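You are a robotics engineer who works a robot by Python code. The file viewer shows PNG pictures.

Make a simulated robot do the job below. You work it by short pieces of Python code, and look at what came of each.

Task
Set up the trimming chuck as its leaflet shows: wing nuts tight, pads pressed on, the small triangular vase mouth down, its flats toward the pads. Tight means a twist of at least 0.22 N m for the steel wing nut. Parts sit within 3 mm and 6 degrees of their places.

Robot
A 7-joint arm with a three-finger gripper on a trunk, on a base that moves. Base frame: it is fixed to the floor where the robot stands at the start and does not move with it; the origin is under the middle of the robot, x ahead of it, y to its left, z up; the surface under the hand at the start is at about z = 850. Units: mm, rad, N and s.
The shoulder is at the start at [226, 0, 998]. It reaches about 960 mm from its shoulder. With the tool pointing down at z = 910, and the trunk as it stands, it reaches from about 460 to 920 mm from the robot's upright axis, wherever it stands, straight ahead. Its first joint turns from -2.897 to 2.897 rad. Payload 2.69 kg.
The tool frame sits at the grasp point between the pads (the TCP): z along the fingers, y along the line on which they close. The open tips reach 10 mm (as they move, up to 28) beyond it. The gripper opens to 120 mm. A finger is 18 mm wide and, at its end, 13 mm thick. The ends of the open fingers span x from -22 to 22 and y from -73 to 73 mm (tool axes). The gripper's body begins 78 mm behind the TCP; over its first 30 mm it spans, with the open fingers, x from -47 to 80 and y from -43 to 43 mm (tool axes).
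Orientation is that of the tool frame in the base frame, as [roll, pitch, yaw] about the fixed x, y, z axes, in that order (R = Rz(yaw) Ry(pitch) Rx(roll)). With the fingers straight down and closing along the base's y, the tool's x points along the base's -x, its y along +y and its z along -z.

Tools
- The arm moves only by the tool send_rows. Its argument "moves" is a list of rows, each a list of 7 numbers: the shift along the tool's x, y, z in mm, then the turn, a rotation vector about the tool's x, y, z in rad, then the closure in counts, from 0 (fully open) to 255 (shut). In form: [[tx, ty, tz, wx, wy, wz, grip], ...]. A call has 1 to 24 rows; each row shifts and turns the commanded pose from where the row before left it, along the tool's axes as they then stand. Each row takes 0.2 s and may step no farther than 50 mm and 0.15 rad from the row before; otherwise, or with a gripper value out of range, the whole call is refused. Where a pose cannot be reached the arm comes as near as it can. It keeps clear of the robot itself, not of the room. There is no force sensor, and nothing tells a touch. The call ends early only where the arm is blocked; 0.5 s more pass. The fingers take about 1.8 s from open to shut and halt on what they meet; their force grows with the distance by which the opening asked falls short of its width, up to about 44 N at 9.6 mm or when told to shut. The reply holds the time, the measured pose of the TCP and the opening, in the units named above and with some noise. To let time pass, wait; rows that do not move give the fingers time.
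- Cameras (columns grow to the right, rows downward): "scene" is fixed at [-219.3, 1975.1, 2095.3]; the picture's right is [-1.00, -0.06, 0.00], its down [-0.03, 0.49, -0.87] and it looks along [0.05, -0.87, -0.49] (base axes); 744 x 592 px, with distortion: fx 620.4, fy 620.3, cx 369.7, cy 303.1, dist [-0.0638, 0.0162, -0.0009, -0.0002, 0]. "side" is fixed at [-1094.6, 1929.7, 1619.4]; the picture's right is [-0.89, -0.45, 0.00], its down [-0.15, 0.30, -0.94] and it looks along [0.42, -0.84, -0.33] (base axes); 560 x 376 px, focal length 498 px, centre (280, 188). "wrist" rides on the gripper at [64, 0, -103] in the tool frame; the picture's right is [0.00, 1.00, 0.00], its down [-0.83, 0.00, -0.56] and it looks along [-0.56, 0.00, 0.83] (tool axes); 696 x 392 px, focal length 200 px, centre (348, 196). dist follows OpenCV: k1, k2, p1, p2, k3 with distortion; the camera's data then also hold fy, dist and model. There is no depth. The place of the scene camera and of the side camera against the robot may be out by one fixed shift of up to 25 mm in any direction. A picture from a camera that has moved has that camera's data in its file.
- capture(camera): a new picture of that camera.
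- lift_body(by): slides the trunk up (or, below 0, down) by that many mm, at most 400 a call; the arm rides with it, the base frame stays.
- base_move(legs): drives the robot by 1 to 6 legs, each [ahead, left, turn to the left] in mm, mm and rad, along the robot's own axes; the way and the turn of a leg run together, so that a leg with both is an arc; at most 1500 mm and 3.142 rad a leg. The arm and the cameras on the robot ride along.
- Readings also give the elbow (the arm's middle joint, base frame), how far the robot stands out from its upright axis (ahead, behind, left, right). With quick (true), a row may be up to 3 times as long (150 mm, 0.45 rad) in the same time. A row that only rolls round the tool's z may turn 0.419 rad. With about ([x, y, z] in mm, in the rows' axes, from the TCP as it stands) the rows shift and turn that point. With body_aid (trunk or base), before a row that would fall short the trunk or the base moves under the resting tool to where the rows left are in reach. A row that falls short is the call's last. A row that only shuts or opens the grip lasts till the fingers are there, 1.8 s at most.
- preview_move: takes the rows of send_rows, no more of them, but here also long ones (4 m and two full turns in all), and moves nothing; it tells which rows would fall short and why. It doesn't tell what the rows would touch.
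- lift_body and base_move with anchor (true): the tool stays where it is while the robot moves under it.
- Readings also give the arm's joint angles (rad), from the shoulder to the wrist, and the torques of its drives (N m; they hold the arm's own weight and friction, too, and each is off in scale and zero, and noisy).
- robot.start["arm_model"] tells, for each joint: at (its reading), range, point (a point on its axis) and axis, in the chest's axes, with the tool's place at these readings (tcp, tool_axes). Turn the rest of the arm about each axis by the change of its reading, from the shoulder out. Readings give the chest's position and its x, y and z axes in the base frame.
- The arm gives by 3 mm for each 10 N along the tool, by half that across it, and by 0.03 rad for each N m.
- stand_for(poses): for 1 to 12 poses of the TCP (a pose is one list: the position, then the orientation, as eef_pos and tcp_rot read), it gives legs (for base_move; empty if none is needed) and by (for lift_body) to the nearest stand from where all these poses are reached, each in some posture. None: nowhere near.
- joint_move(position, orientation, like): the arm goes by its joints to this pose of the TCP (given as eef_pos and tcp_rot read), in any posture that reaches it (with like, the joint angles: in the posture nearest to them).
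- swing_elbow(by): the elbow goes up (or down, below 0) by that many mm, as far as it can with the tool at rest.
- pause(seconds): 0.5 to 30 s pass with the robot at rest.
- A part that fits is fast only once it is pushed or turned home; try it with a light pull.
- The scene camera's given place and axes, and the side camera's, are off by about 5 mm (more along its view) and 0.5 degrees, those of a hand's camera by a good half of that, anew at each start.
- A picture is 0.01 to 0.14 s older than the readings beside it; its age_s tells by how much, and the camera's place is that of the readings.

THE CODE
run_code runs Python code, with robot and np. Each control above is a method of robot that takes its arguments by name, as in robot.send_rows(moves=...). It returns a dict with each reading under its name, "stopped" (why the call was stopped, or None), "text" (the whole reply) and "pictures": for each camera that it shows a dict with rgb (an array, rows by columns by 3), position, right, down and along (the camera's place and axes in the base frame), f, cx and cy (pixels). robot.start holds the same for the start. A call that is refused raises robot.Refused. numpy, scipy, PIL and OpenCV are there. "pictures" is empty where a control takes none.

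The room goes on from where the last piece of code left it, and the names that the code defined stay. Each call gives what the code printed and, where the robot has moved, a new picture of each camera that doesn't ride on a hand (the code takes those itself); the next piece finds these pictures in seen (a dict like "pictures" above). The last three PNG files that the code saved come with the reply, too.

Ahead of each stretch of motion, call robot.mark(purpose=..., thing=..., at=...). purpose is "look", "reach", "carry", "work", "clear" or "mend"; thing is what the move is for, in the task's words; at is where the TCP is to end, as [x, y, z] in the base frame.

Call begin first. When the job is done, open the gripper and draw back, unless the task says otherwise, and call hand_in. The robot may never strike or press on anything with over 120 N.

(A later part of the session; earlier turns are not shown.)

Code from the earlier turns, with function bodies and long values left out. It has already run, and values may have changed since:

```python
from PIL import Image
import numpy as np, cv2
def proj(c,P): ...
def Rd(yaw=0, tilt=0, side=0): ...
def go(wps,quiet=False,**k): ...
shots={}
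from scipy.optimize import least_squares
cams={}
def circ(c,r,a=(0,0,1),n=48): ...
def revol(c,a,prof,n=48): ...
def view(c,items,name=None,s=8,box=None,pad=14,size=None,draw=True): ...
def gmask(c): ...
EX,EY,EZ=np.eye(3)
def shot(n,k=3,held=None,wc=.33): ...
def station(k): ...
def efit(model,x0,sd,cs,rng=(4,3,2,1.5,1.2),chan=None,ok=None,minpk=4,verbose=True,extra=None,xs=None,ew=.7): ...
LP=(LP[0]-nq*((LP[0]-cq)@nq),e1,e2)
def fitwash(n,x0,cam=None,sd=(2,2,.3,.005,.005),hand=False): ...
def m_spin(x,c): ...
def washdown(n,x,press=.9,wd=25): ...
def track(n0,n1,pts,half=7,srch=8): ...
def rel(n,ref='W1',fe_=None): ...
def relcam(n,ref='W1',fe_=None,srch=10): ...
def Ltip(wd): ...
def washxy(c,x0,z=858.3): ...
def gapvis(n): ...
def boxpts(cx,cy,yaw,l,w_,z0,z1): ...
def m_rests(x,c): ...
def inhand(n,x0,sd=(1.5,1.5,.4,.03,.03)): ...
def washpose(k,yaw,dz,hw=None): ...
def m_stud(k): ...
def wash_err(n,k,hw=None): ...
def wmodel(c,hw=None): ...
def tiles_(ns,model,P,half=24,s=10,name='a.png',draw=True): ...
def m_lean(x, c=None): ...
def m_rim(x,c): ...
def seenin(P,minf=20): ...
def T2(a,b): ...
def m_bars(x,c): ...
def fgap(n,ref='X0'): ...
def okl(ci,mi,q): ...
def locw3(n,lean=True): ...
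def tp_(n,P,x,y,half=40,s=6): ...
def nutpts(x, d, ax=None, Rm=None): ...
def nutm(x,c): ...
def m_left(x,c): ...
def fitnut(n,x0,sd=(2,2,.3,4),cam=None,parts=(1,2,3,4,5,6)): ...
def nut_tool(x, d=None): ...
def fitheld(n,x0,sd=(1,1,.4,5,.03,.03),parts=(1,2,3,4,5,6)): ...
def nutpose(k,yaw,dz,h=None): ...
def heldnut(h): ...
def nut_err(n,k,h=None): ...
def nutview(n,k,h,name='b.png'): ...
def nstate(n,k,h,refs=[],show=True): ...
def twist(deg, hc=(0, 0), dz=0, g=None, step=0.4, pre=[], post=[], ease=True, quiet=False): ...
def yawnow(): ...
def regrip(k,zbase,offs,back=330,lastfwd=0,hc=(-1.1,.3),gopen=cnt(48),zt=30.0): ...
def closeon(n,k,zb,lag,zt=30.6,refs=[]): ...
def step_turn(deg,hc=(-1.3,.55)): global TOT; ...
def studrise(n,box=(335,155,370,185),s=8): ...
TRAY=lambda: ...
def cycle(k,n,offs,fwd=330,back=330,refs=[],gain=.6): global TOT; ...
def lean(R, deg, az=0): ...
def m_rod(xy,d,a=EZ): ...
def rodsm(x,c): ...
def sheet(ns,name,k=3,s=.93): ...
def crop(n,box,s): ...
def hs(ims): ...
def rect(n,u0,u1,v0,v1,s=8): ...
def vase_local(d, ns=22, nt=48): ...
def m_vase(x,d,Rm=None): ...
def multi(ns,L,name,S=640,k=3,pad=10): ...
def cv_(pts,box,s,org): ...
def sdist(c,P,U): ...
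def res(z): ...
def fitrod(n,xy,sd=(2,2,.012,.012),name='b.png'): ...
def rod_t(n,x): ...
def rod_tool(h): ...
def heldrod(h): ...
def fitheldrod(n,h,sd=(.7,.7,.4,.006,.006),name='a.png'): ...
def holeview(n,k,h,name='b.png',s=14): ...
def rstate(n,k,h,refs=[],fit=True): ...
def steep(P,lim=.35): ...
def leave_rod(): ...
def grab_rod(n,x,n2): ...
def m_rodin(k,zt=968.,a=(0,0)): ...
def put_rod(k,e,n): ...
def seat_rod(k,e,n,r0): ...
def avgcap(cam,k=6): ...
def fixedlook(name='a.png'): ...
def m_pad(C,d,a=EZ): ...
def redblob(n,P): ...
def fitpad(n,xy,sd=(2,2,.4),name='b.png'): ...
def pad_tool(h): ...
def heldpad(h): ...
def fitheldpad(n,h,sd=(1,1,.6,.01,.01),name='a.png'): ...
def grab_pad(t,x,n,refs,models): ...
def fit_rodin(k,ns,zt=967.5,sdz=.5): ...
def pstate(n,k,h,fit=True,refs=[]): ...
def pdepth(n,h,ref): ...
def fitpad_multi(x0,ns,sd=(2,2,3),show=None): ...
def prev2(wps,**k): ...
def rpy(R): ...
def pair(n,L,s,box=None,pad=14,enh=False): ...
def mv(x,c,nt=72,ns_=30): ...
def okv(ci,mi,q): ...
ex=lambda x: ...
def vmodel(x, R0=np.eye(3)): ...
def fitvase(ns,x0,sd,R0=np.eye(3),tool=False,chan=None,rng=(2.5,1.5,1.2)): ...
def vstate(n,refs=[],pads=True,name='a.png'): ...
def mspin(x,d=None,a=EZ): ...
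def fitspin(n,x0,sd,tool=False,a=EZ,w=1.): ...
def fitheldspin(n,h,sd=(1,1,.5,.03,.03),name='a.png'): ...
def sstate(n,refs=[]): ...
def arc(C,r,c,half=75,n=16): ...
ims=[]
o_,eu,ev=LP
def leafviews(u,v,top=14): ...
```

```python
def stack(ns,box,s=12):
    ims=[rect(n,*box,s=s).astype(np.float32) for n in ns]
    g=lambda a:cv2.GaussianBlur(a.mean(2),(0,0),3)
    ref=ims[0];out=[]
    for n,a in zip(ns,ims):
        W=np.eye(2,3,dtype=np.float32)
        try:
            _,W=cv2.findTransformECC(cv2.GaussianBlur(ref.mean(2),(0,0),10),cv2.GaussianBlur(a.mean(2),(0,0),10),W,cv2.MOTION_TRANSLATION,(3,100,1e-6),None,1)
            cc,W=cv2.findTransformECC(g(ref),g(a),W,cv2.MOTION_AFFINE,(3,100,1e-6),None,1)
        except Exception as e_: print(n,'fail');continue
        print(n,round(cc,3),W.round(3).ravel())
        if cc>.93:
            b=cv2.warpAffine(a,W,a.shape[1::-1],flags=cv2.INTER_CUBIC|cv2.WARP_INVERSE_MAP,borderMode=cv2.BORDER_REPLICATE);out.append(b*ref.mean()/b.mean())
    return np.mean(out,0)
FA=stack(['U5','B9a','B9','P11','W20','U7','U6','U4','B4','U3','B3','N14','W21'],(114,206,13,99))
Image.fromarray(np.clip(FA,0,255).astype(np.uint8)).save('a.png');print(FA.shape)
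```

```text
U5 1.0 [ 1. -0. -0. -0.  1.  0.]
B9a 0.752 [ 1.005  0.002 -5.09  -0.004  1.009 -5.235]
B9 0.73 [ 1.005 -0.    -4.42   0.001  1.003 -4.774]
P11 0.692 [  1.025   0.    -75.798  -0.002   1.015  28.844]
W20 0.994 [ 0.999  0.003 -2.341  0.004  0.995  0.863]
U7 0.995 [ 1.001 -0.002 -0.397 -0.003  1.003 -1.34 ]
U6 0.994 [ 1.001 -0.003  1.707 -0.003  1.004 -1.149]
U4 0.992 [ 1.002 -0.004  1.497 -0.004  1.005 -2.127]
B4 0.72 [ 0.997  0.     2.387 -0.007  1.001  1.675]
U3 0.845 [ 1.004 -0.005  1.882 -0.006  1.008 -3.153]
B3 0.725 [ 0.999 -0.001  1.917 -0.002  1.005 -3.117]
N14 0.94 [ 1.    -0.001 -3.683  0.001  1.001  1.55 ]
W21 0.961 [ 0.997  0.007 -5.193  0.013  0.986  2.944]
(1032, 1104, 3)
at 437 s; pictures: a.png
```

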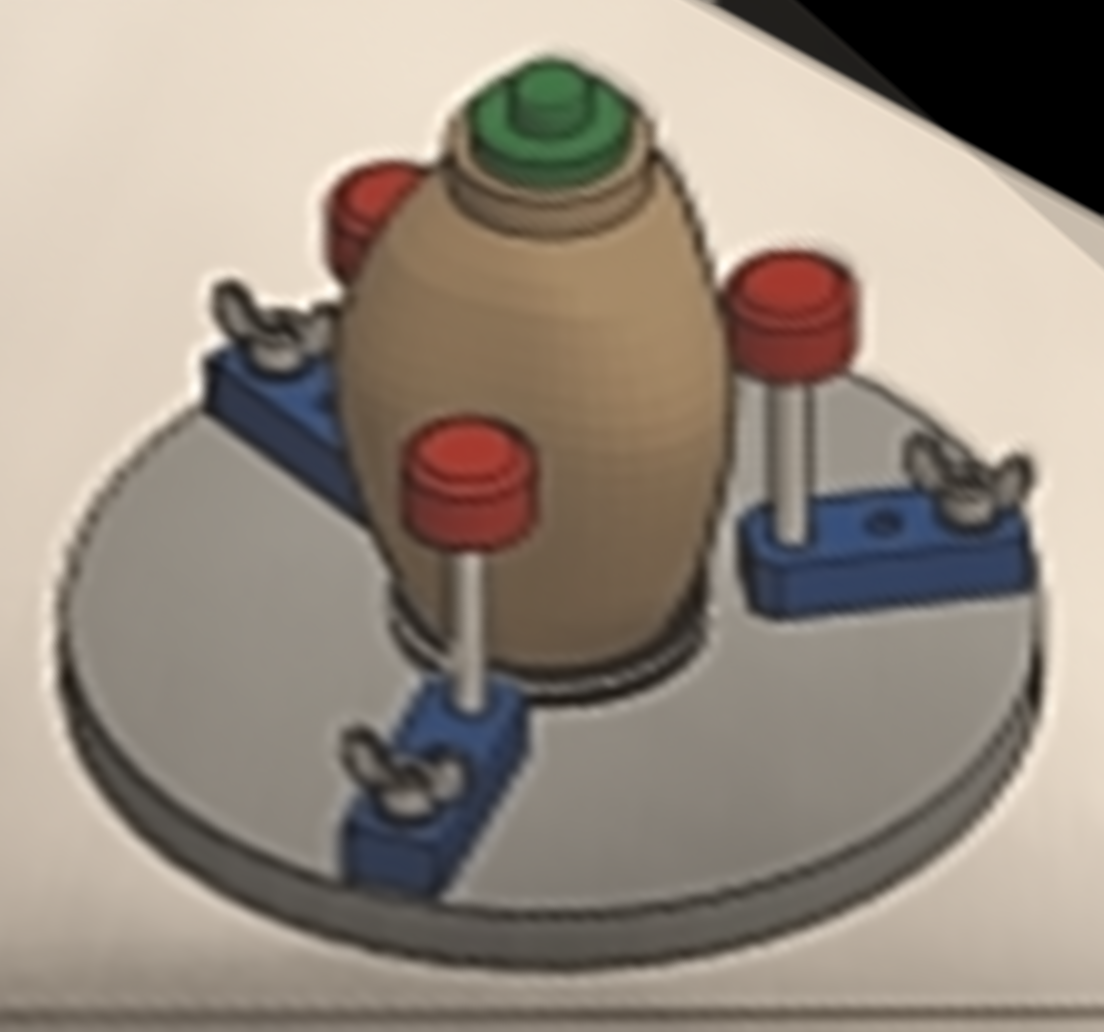

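```python
from scipy.ndimage import map_coordinates
G_=np.log(cv2.GaussianBlur(FA.max(2),(0,0),1.5)+5)
# local frame: origin plate-top centre, stations at az0, az0+120, az0+240
def cam_(p):
    s,el,cx,cy,sk,sy,rot=p[:7];
    return lambda P:np.c_[cx+s*(P[:,0]+sk*(-P[:,1]*np.sin(el)-P[:,2]*np.cos(el))),cy+s*sy*(-P[:,1]*np.sin(el)-P[:,2]*np.cos(el))+s*rot*P[:,0]]
def A_(C,r,a0,a1,n=30):
    t=np.radians(np.linspace(a0,a1,n));return np.c_[C[0]+r*np.cos(t),C[1]+r*np.sin(t),np.full(n,C[2])]
def curves(p):
    az,zb,zt,zc,Rp,rc=p[7:13];ZF=1033.5-869.7;L={}
    L['plate1']=A_([0,0,0],133.7,140,238,50);L['plate2']=A_([0,0,0],133.7,262,358,50);L['plate3']=A_([0,0,0],133.7,25,52,15)
    L['foot']=A_([0,0,ZF],28.1,185,355,50)
    for k,a in enumerate((az,az+120)):
        C=66.4*np.array([np.cos(np.radians(a)),np.sin(np.radians(a)),0])
        L[f'pb{k}']=A_(C+[0,0,zb],Rp,205,335);L[f'pc{k}']=A_(C+[0,0,zc],Rp,215,325);L[f'pt{k}']=A_(C+[0,0,zt],rc,70,110,12)
        for sg in (-1,1): L[f'ps{k}{sg}']=np.array([C+[sg*Rp,0,z] for z in np.linspace(88,99,10)])
    return L
p=np.array([3.657,np.radians(35.3),551,632,0,1,0,250,84.5,104.5,101,17.65,13.5]);sdp=np.array([.1,.05,20,20,.01,.02,.01,5,3,3,3,1,2]);p0=p.copy()
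for rr in (10,6,4,3):
    D={}
    for k,P in curves(p).items():
        uv=cam_(p)(P);t=np.gradient(uv,axis=0);nn=np.c_[t[:,1],-t[:,0]];nn/=np.linalg.norm(nn,axis=1)[:,None]
        ds=np.arange(-rr,rr+.1,.25);Qq=uv[:,None]+nn[:,None]*ds[None,:,None]
        f=lambda Q:map_coordinates(G_,[Q[...,1],Q[...,0]],order=1)
        pr=f(Qq)-.5*(f(Qq+nn[:,None]*6)+f(Qq-nn[:,None]*6));D[k]=(uv+nn*ds[pr.argmin(1)][:,None],nn)
    def rs(p):
        e=np.concatenate([((cam_(p)(P)-D[k][0])*D[k][1]).sum(1) for k,P in curves(p).items()]);return np.r_[e,(p-p0)/sdp]
    p=least_squares(rs,p,loss='soft_l1',x_scale=sdp).x
print(p.round(3),'elev',np.degrees(p[1]).round(2),'pad base',869.7+p[8],'top',869.7+p[9],'chamfer',869.7+p[10])
im=cv2.resize(np.clip(FA,0,255).astype(np.uint8),None,fx=1.6,fy=1.6)
for k,P in curves(p).items(): cv2.polylines(im,[((cam_(p)(P)+.5)*1.6*16-8).astype(np.int32)],False,(0,255,255),1,cv2.LINE_AA,4)
for a in (p[7],p[7]+120):
    C=66.4*np.array([np.cos(np.radians(a)),np.sin(np.radians(a)),0]);cv2.polylines(im,[((cam_(p)(A_(C+[0,0,18],5,180,360))+.5)*1.6*16-8).astype(np.int32)],False,(255,255,0),1,cv2.LINE_AA,4)
Image.fromarray(im).save('a.png')
```

```text
[  3.662   0.655 551.699 617.705   0.004   0.999  -0.004 250.325  84.855 105.384 101.63   17.221  14.048] elev 37.52 pad base 954.5545000898557 top 975.0837771073559 chamfer 971.3299854671784
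at 437 s; pictures: a.png
```

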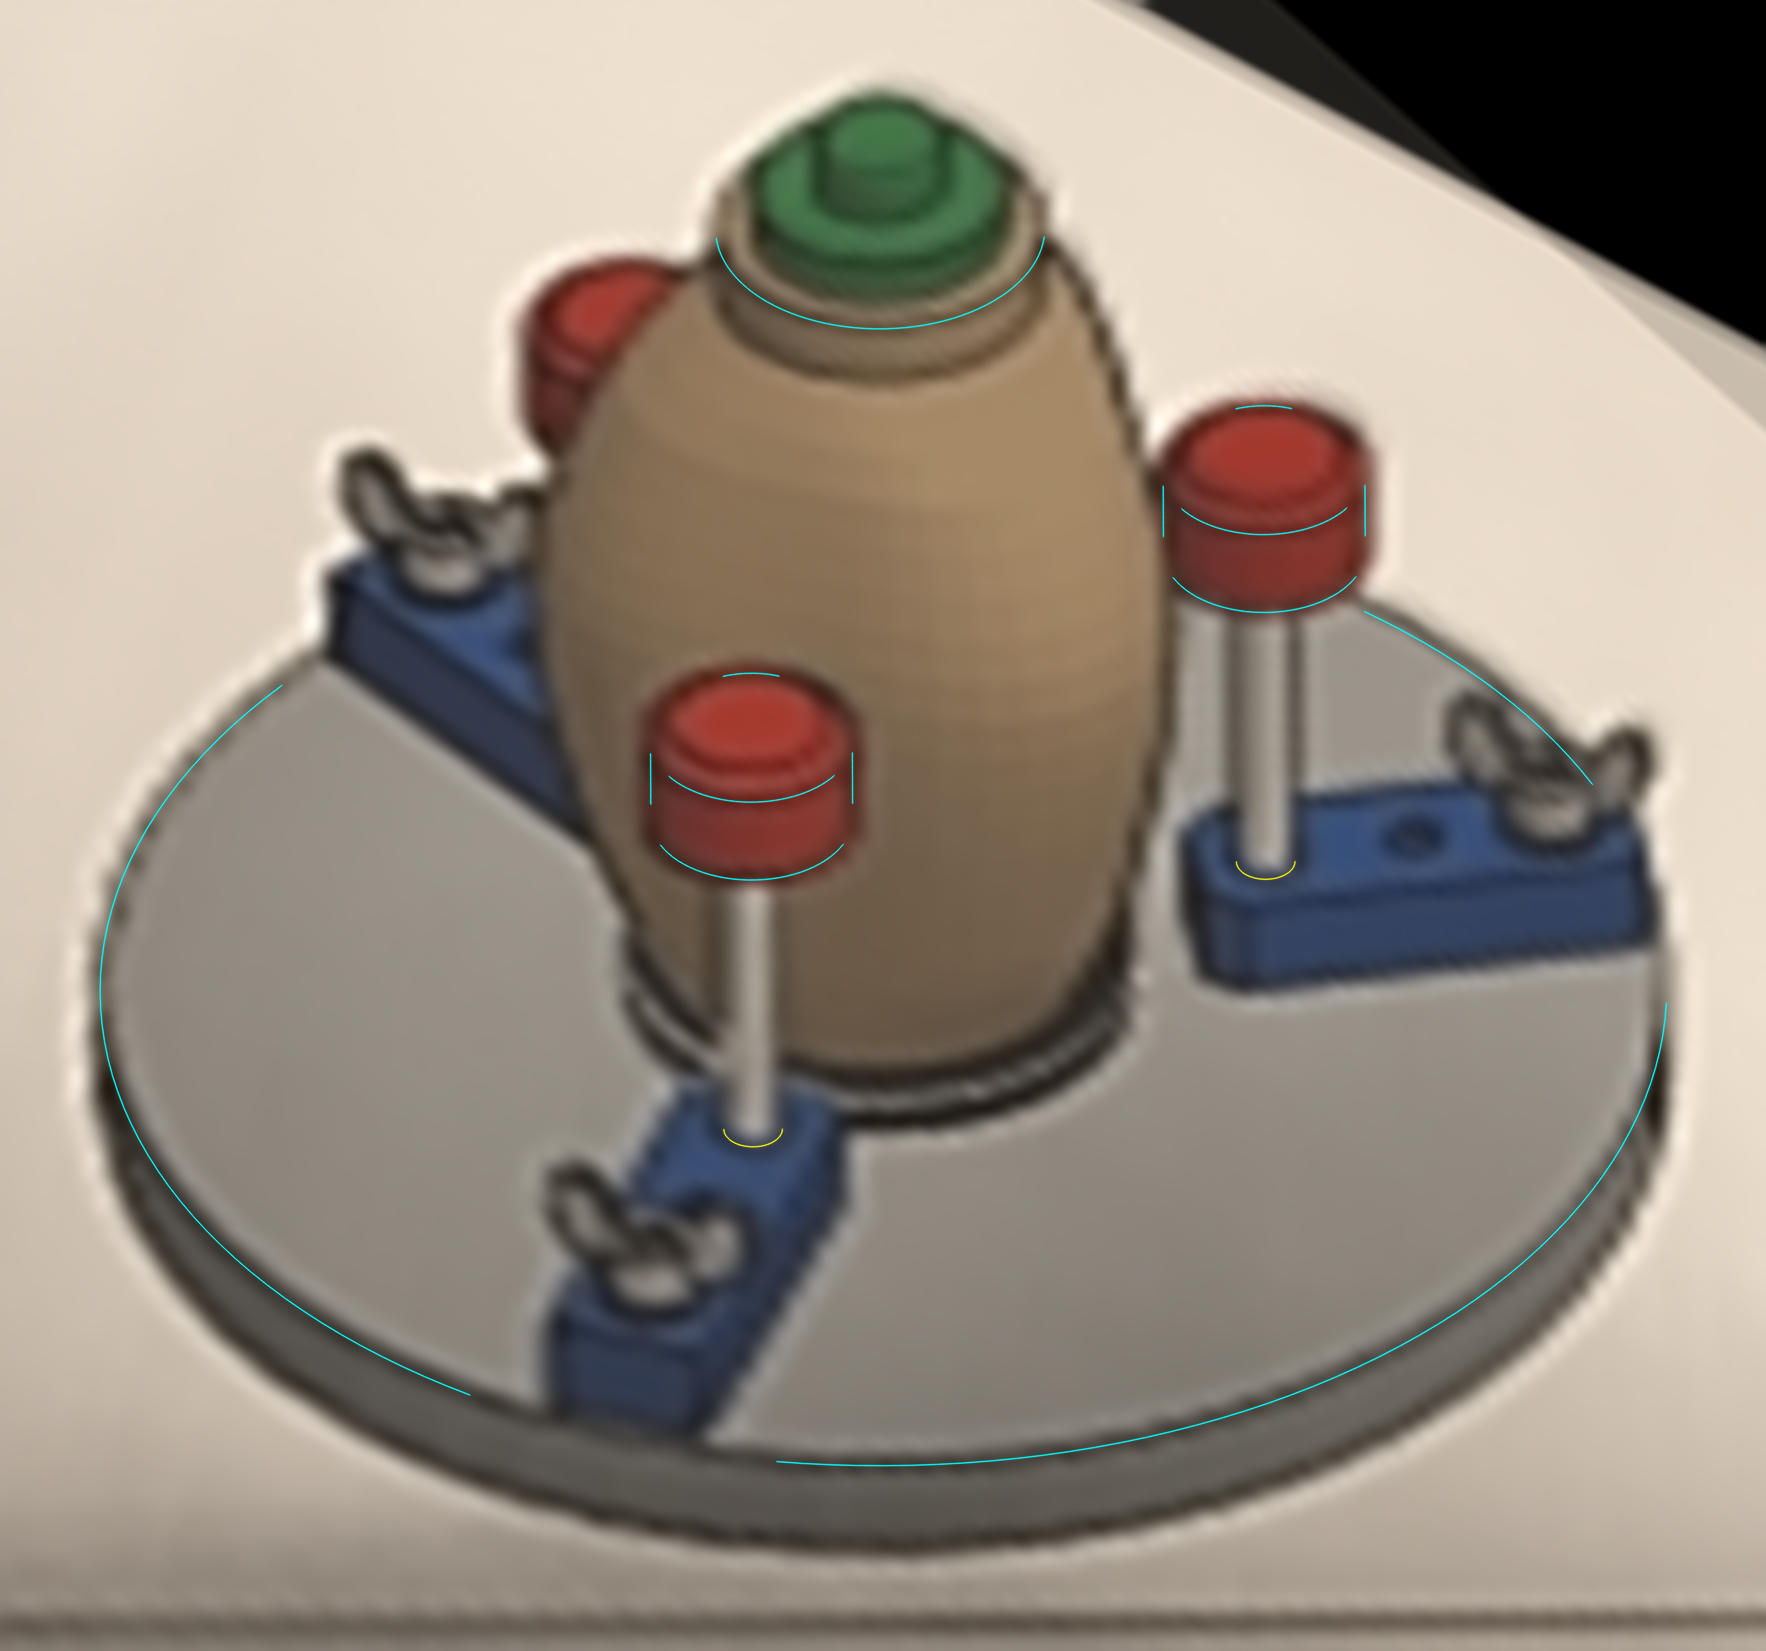

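```python
print(leafviews(262,38,20))
FB=stack(['Y13','Y11','Y12','Y10','Y14','X24','X25','X26','X23','R7','R6','P6'],(214,300,12,70),s=16)
Image.fromarray(np.clip(FB,0,255).astype(np.uint8)).save('a.png');print(FB.shape)
```

```text
[(np.float64(1.05), np.float64(1.3), 'C9'), (np.float64(1.05), np.float64(1.29), 'C8'), (np.float64(1.02), np.float64(1.25), 'C7'), (np.float64(1.02), np.float64(1.23), 'C6'), (np.float64(0.98), np.float64(1.04), 'R7'), (np.float64(0.98), np.float64(1.04), 'R6'), (np.float64(0.95), np.float64(0.98), 'R5'), (np.float64(0.94), np.float64(1.09), 'C5'), (np.float64(0.91), np.float64(0.93), 'R4'), (np.float64(0.9), np.float64(1.15), 'P9'), (np.float64(0.89), np.float64(0.91), 'R3'), (np.float64(0.87), np.float64(0.88), 'X26'), (np.float64(0.86), np.float64(0.87), 'X25'), (np.float64(0.83), np.float64(1.4), 'nA13'), (np.float64(0.83), np.float64(0.84), 'X24'), (np.float64(0.81), np.float64(1.16), 'S4'), (np.float64(0.79), np.float64(0.8), 'X23'), (np.float64(0.78), np.float64(1.09), 'S3b'), (np.float64(0.78), np.float64(0.78), 'X22'), (np.float64(0.76), np.float64(1.04), 'S3a')]
Y13 1.0 [ 1. -0.  0.  0.  1.  0.]
Y11 0.979 [  1.035  -0.007 -13.673  -0.005   1.003   2.214]
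Y12 0.998 [ 1.001 -0.    -1.198 -0.001  1.     1.218]
Y10 0.995 [ 1.009  0.001 -5.338 -0.001  1.001  0.664]
Y14 0.952 [  1.071  -0.015 -27.128  -0.011   1.007   3.983]
X24 0.506 [ 1.009 -0.009  2.892  0.008  0.997 -8.402]
X25 0.498 [ 1.007 -0.006  4.05   0.006  0.997 -4.084]
X26 0.509 [ 1.009 -0.006  3.036  0.006  0.997 -4.15 ]
X23 0.498 [ 1.009 -0.008  2.908  0.007  0.996 -7.253]
R7 0.546 [ 1.009 -0.007  3.88   0.004  1.    -3.099]
R6 0.554 [ 1.008 -0.007  5.017  0.003  1.    -2.567]
P6 0.449 [  1.008  -0.003 -15.061   0.003   1.      0.301]
(928, 1376, 3)
at 437 s; pictures: a.png
```

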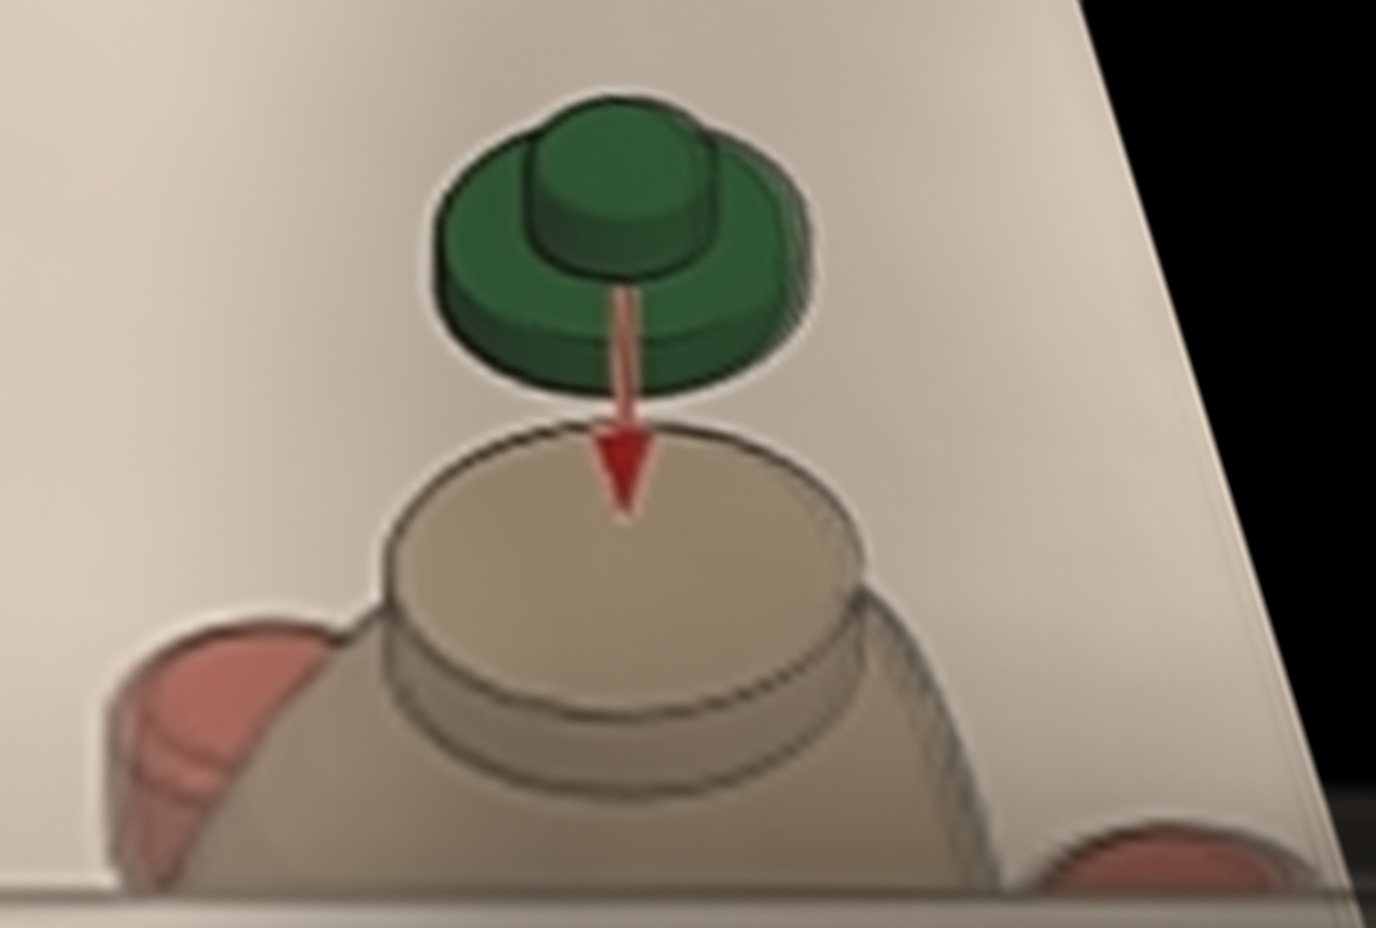

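```python
w=[([575,110,1120],Rd(165,-15),0)]
prev2(w,step=40)
robot.mark(purpose='clear',thing='trimming chuck',at=[575,110,1120])
go(w,step=40)
c=shot('F1')
Image.fromarray(shots['F1']['rgb']).resize((1740,980),Image.BICUBIC).save('c.png')
out=[]
for k in ('scene','side'):
    a=robot.start['pictures'][k]['rgb'];b=robot.capture(camera=k)['pictures'][k]['rgb']
    d=np.abs(cv2.GaussianBlur(a.astype(np.float32),(0,0),1)-cv2.GaussianBlur(b.astype(np.float32),(0,0),1)).max(2)
    im=b.copy();im[d>22]=(im[d>22]*.4+np.array([255,0,255])*.6).astype(np.uint8);out.append(cv2.resize(im,(950,int(950*im.shape[0]/im.shape[1]))))
H=max(o.shape[0] for o in out);Image.fromarray(np.hstack([np.pad(o,((0,H-o.shape[0]),(0,0),(0,0))) for o in out])).save('b.png')
fixedlook()
```

```text
every row is in reach -> 
t 438.8 pos [575.8, 109.4, 1117.5] err [ 0.8 -0.6 -2.5] rot err [ 0. -4. -5.] w 119.0 stop None
   q [-1.494, 1.955, 0.808, 1.93, 0.995, 1.824, -0.459] tq [0.11, 10.51, -6.71, -6.57, -0.01, -0.3, -0.09] elbow [275.6, 322.0, 1156.4]
at 439 s; pictures: scene, side, c.png, b.png, a.png
```

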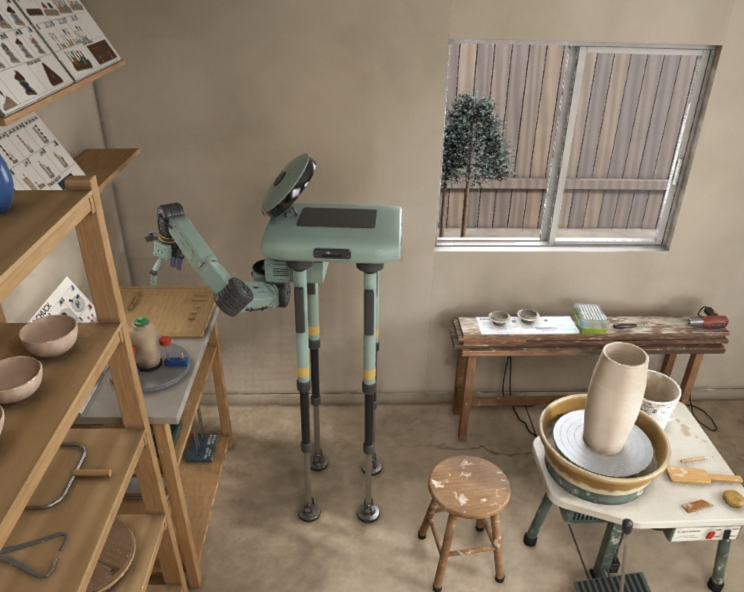

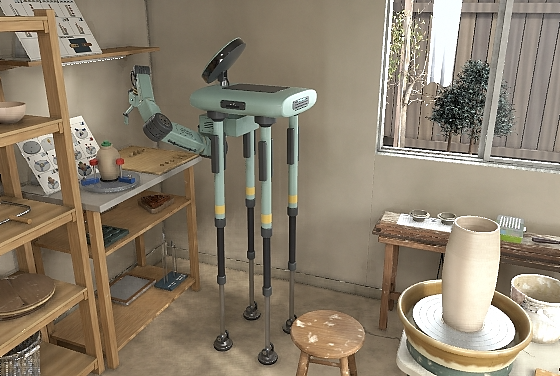

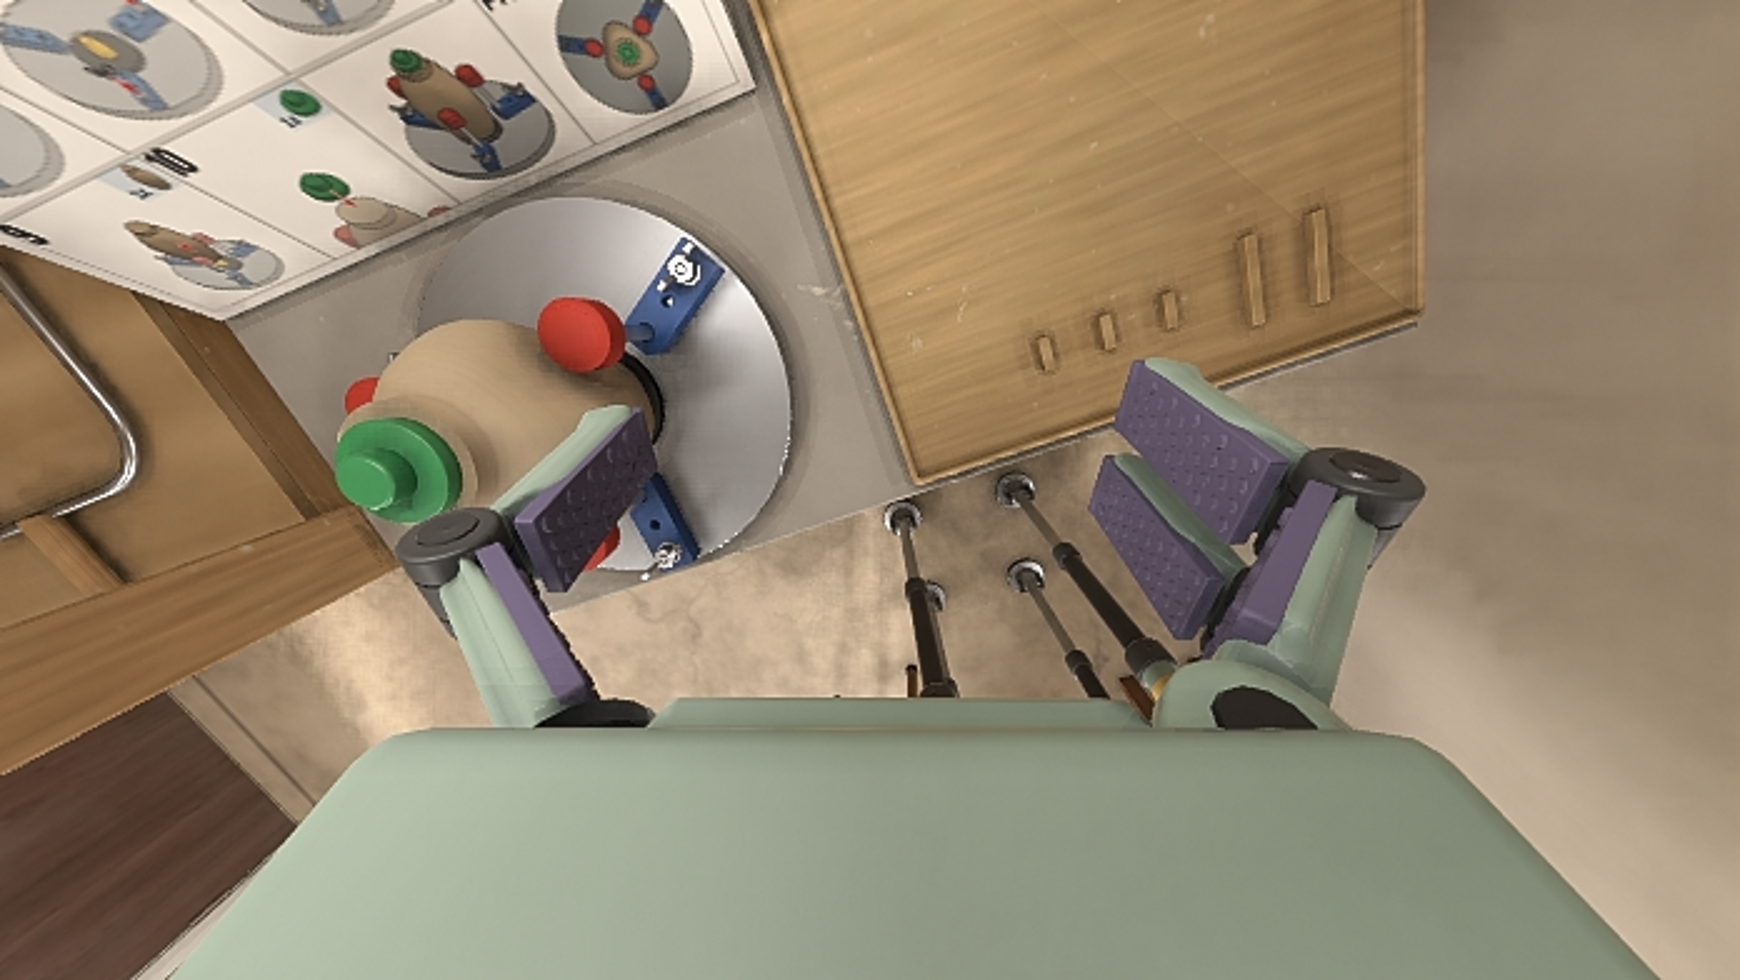

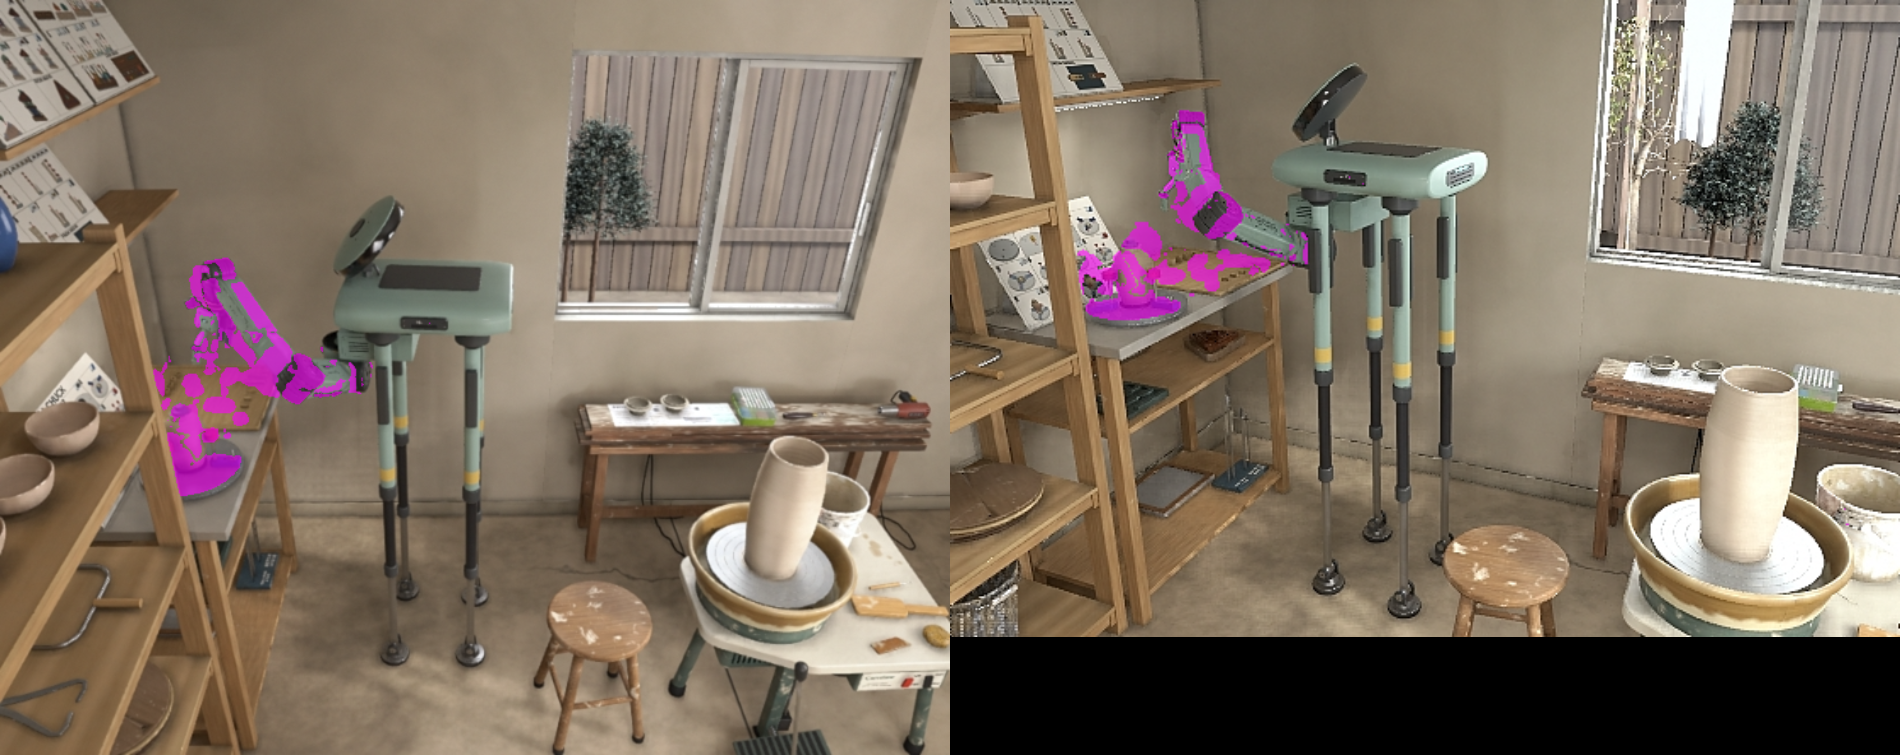

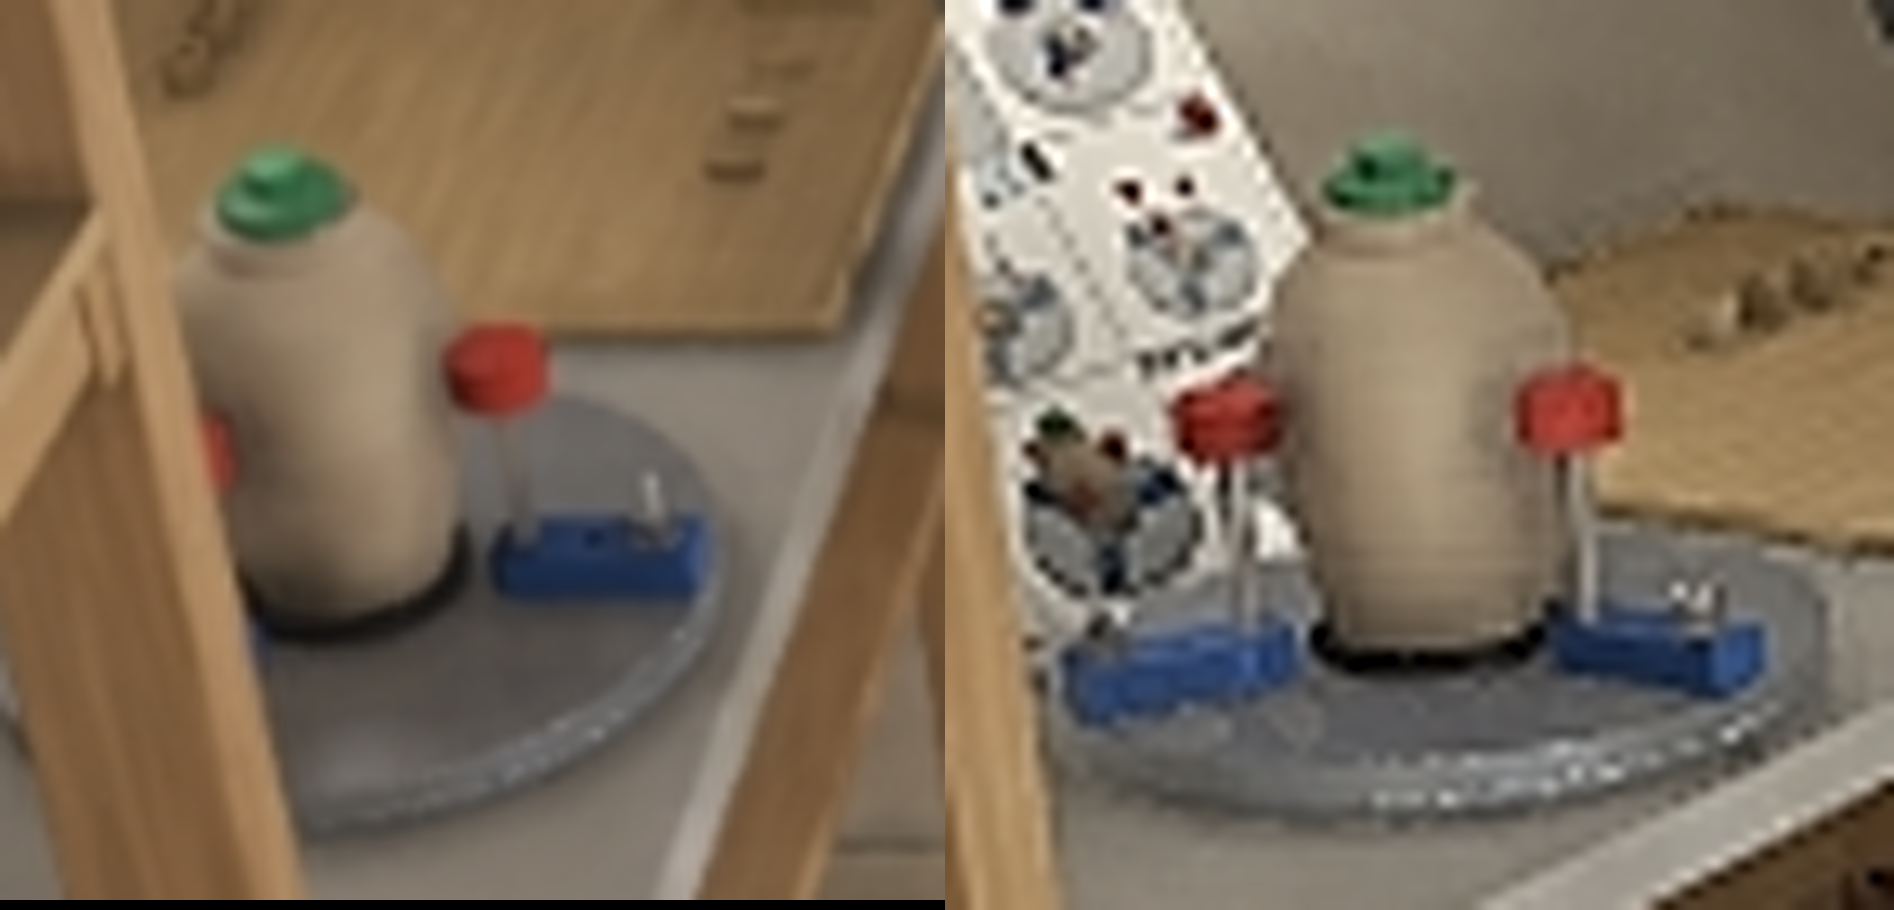

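Request:
hand_in()

```text
Handed in.
```

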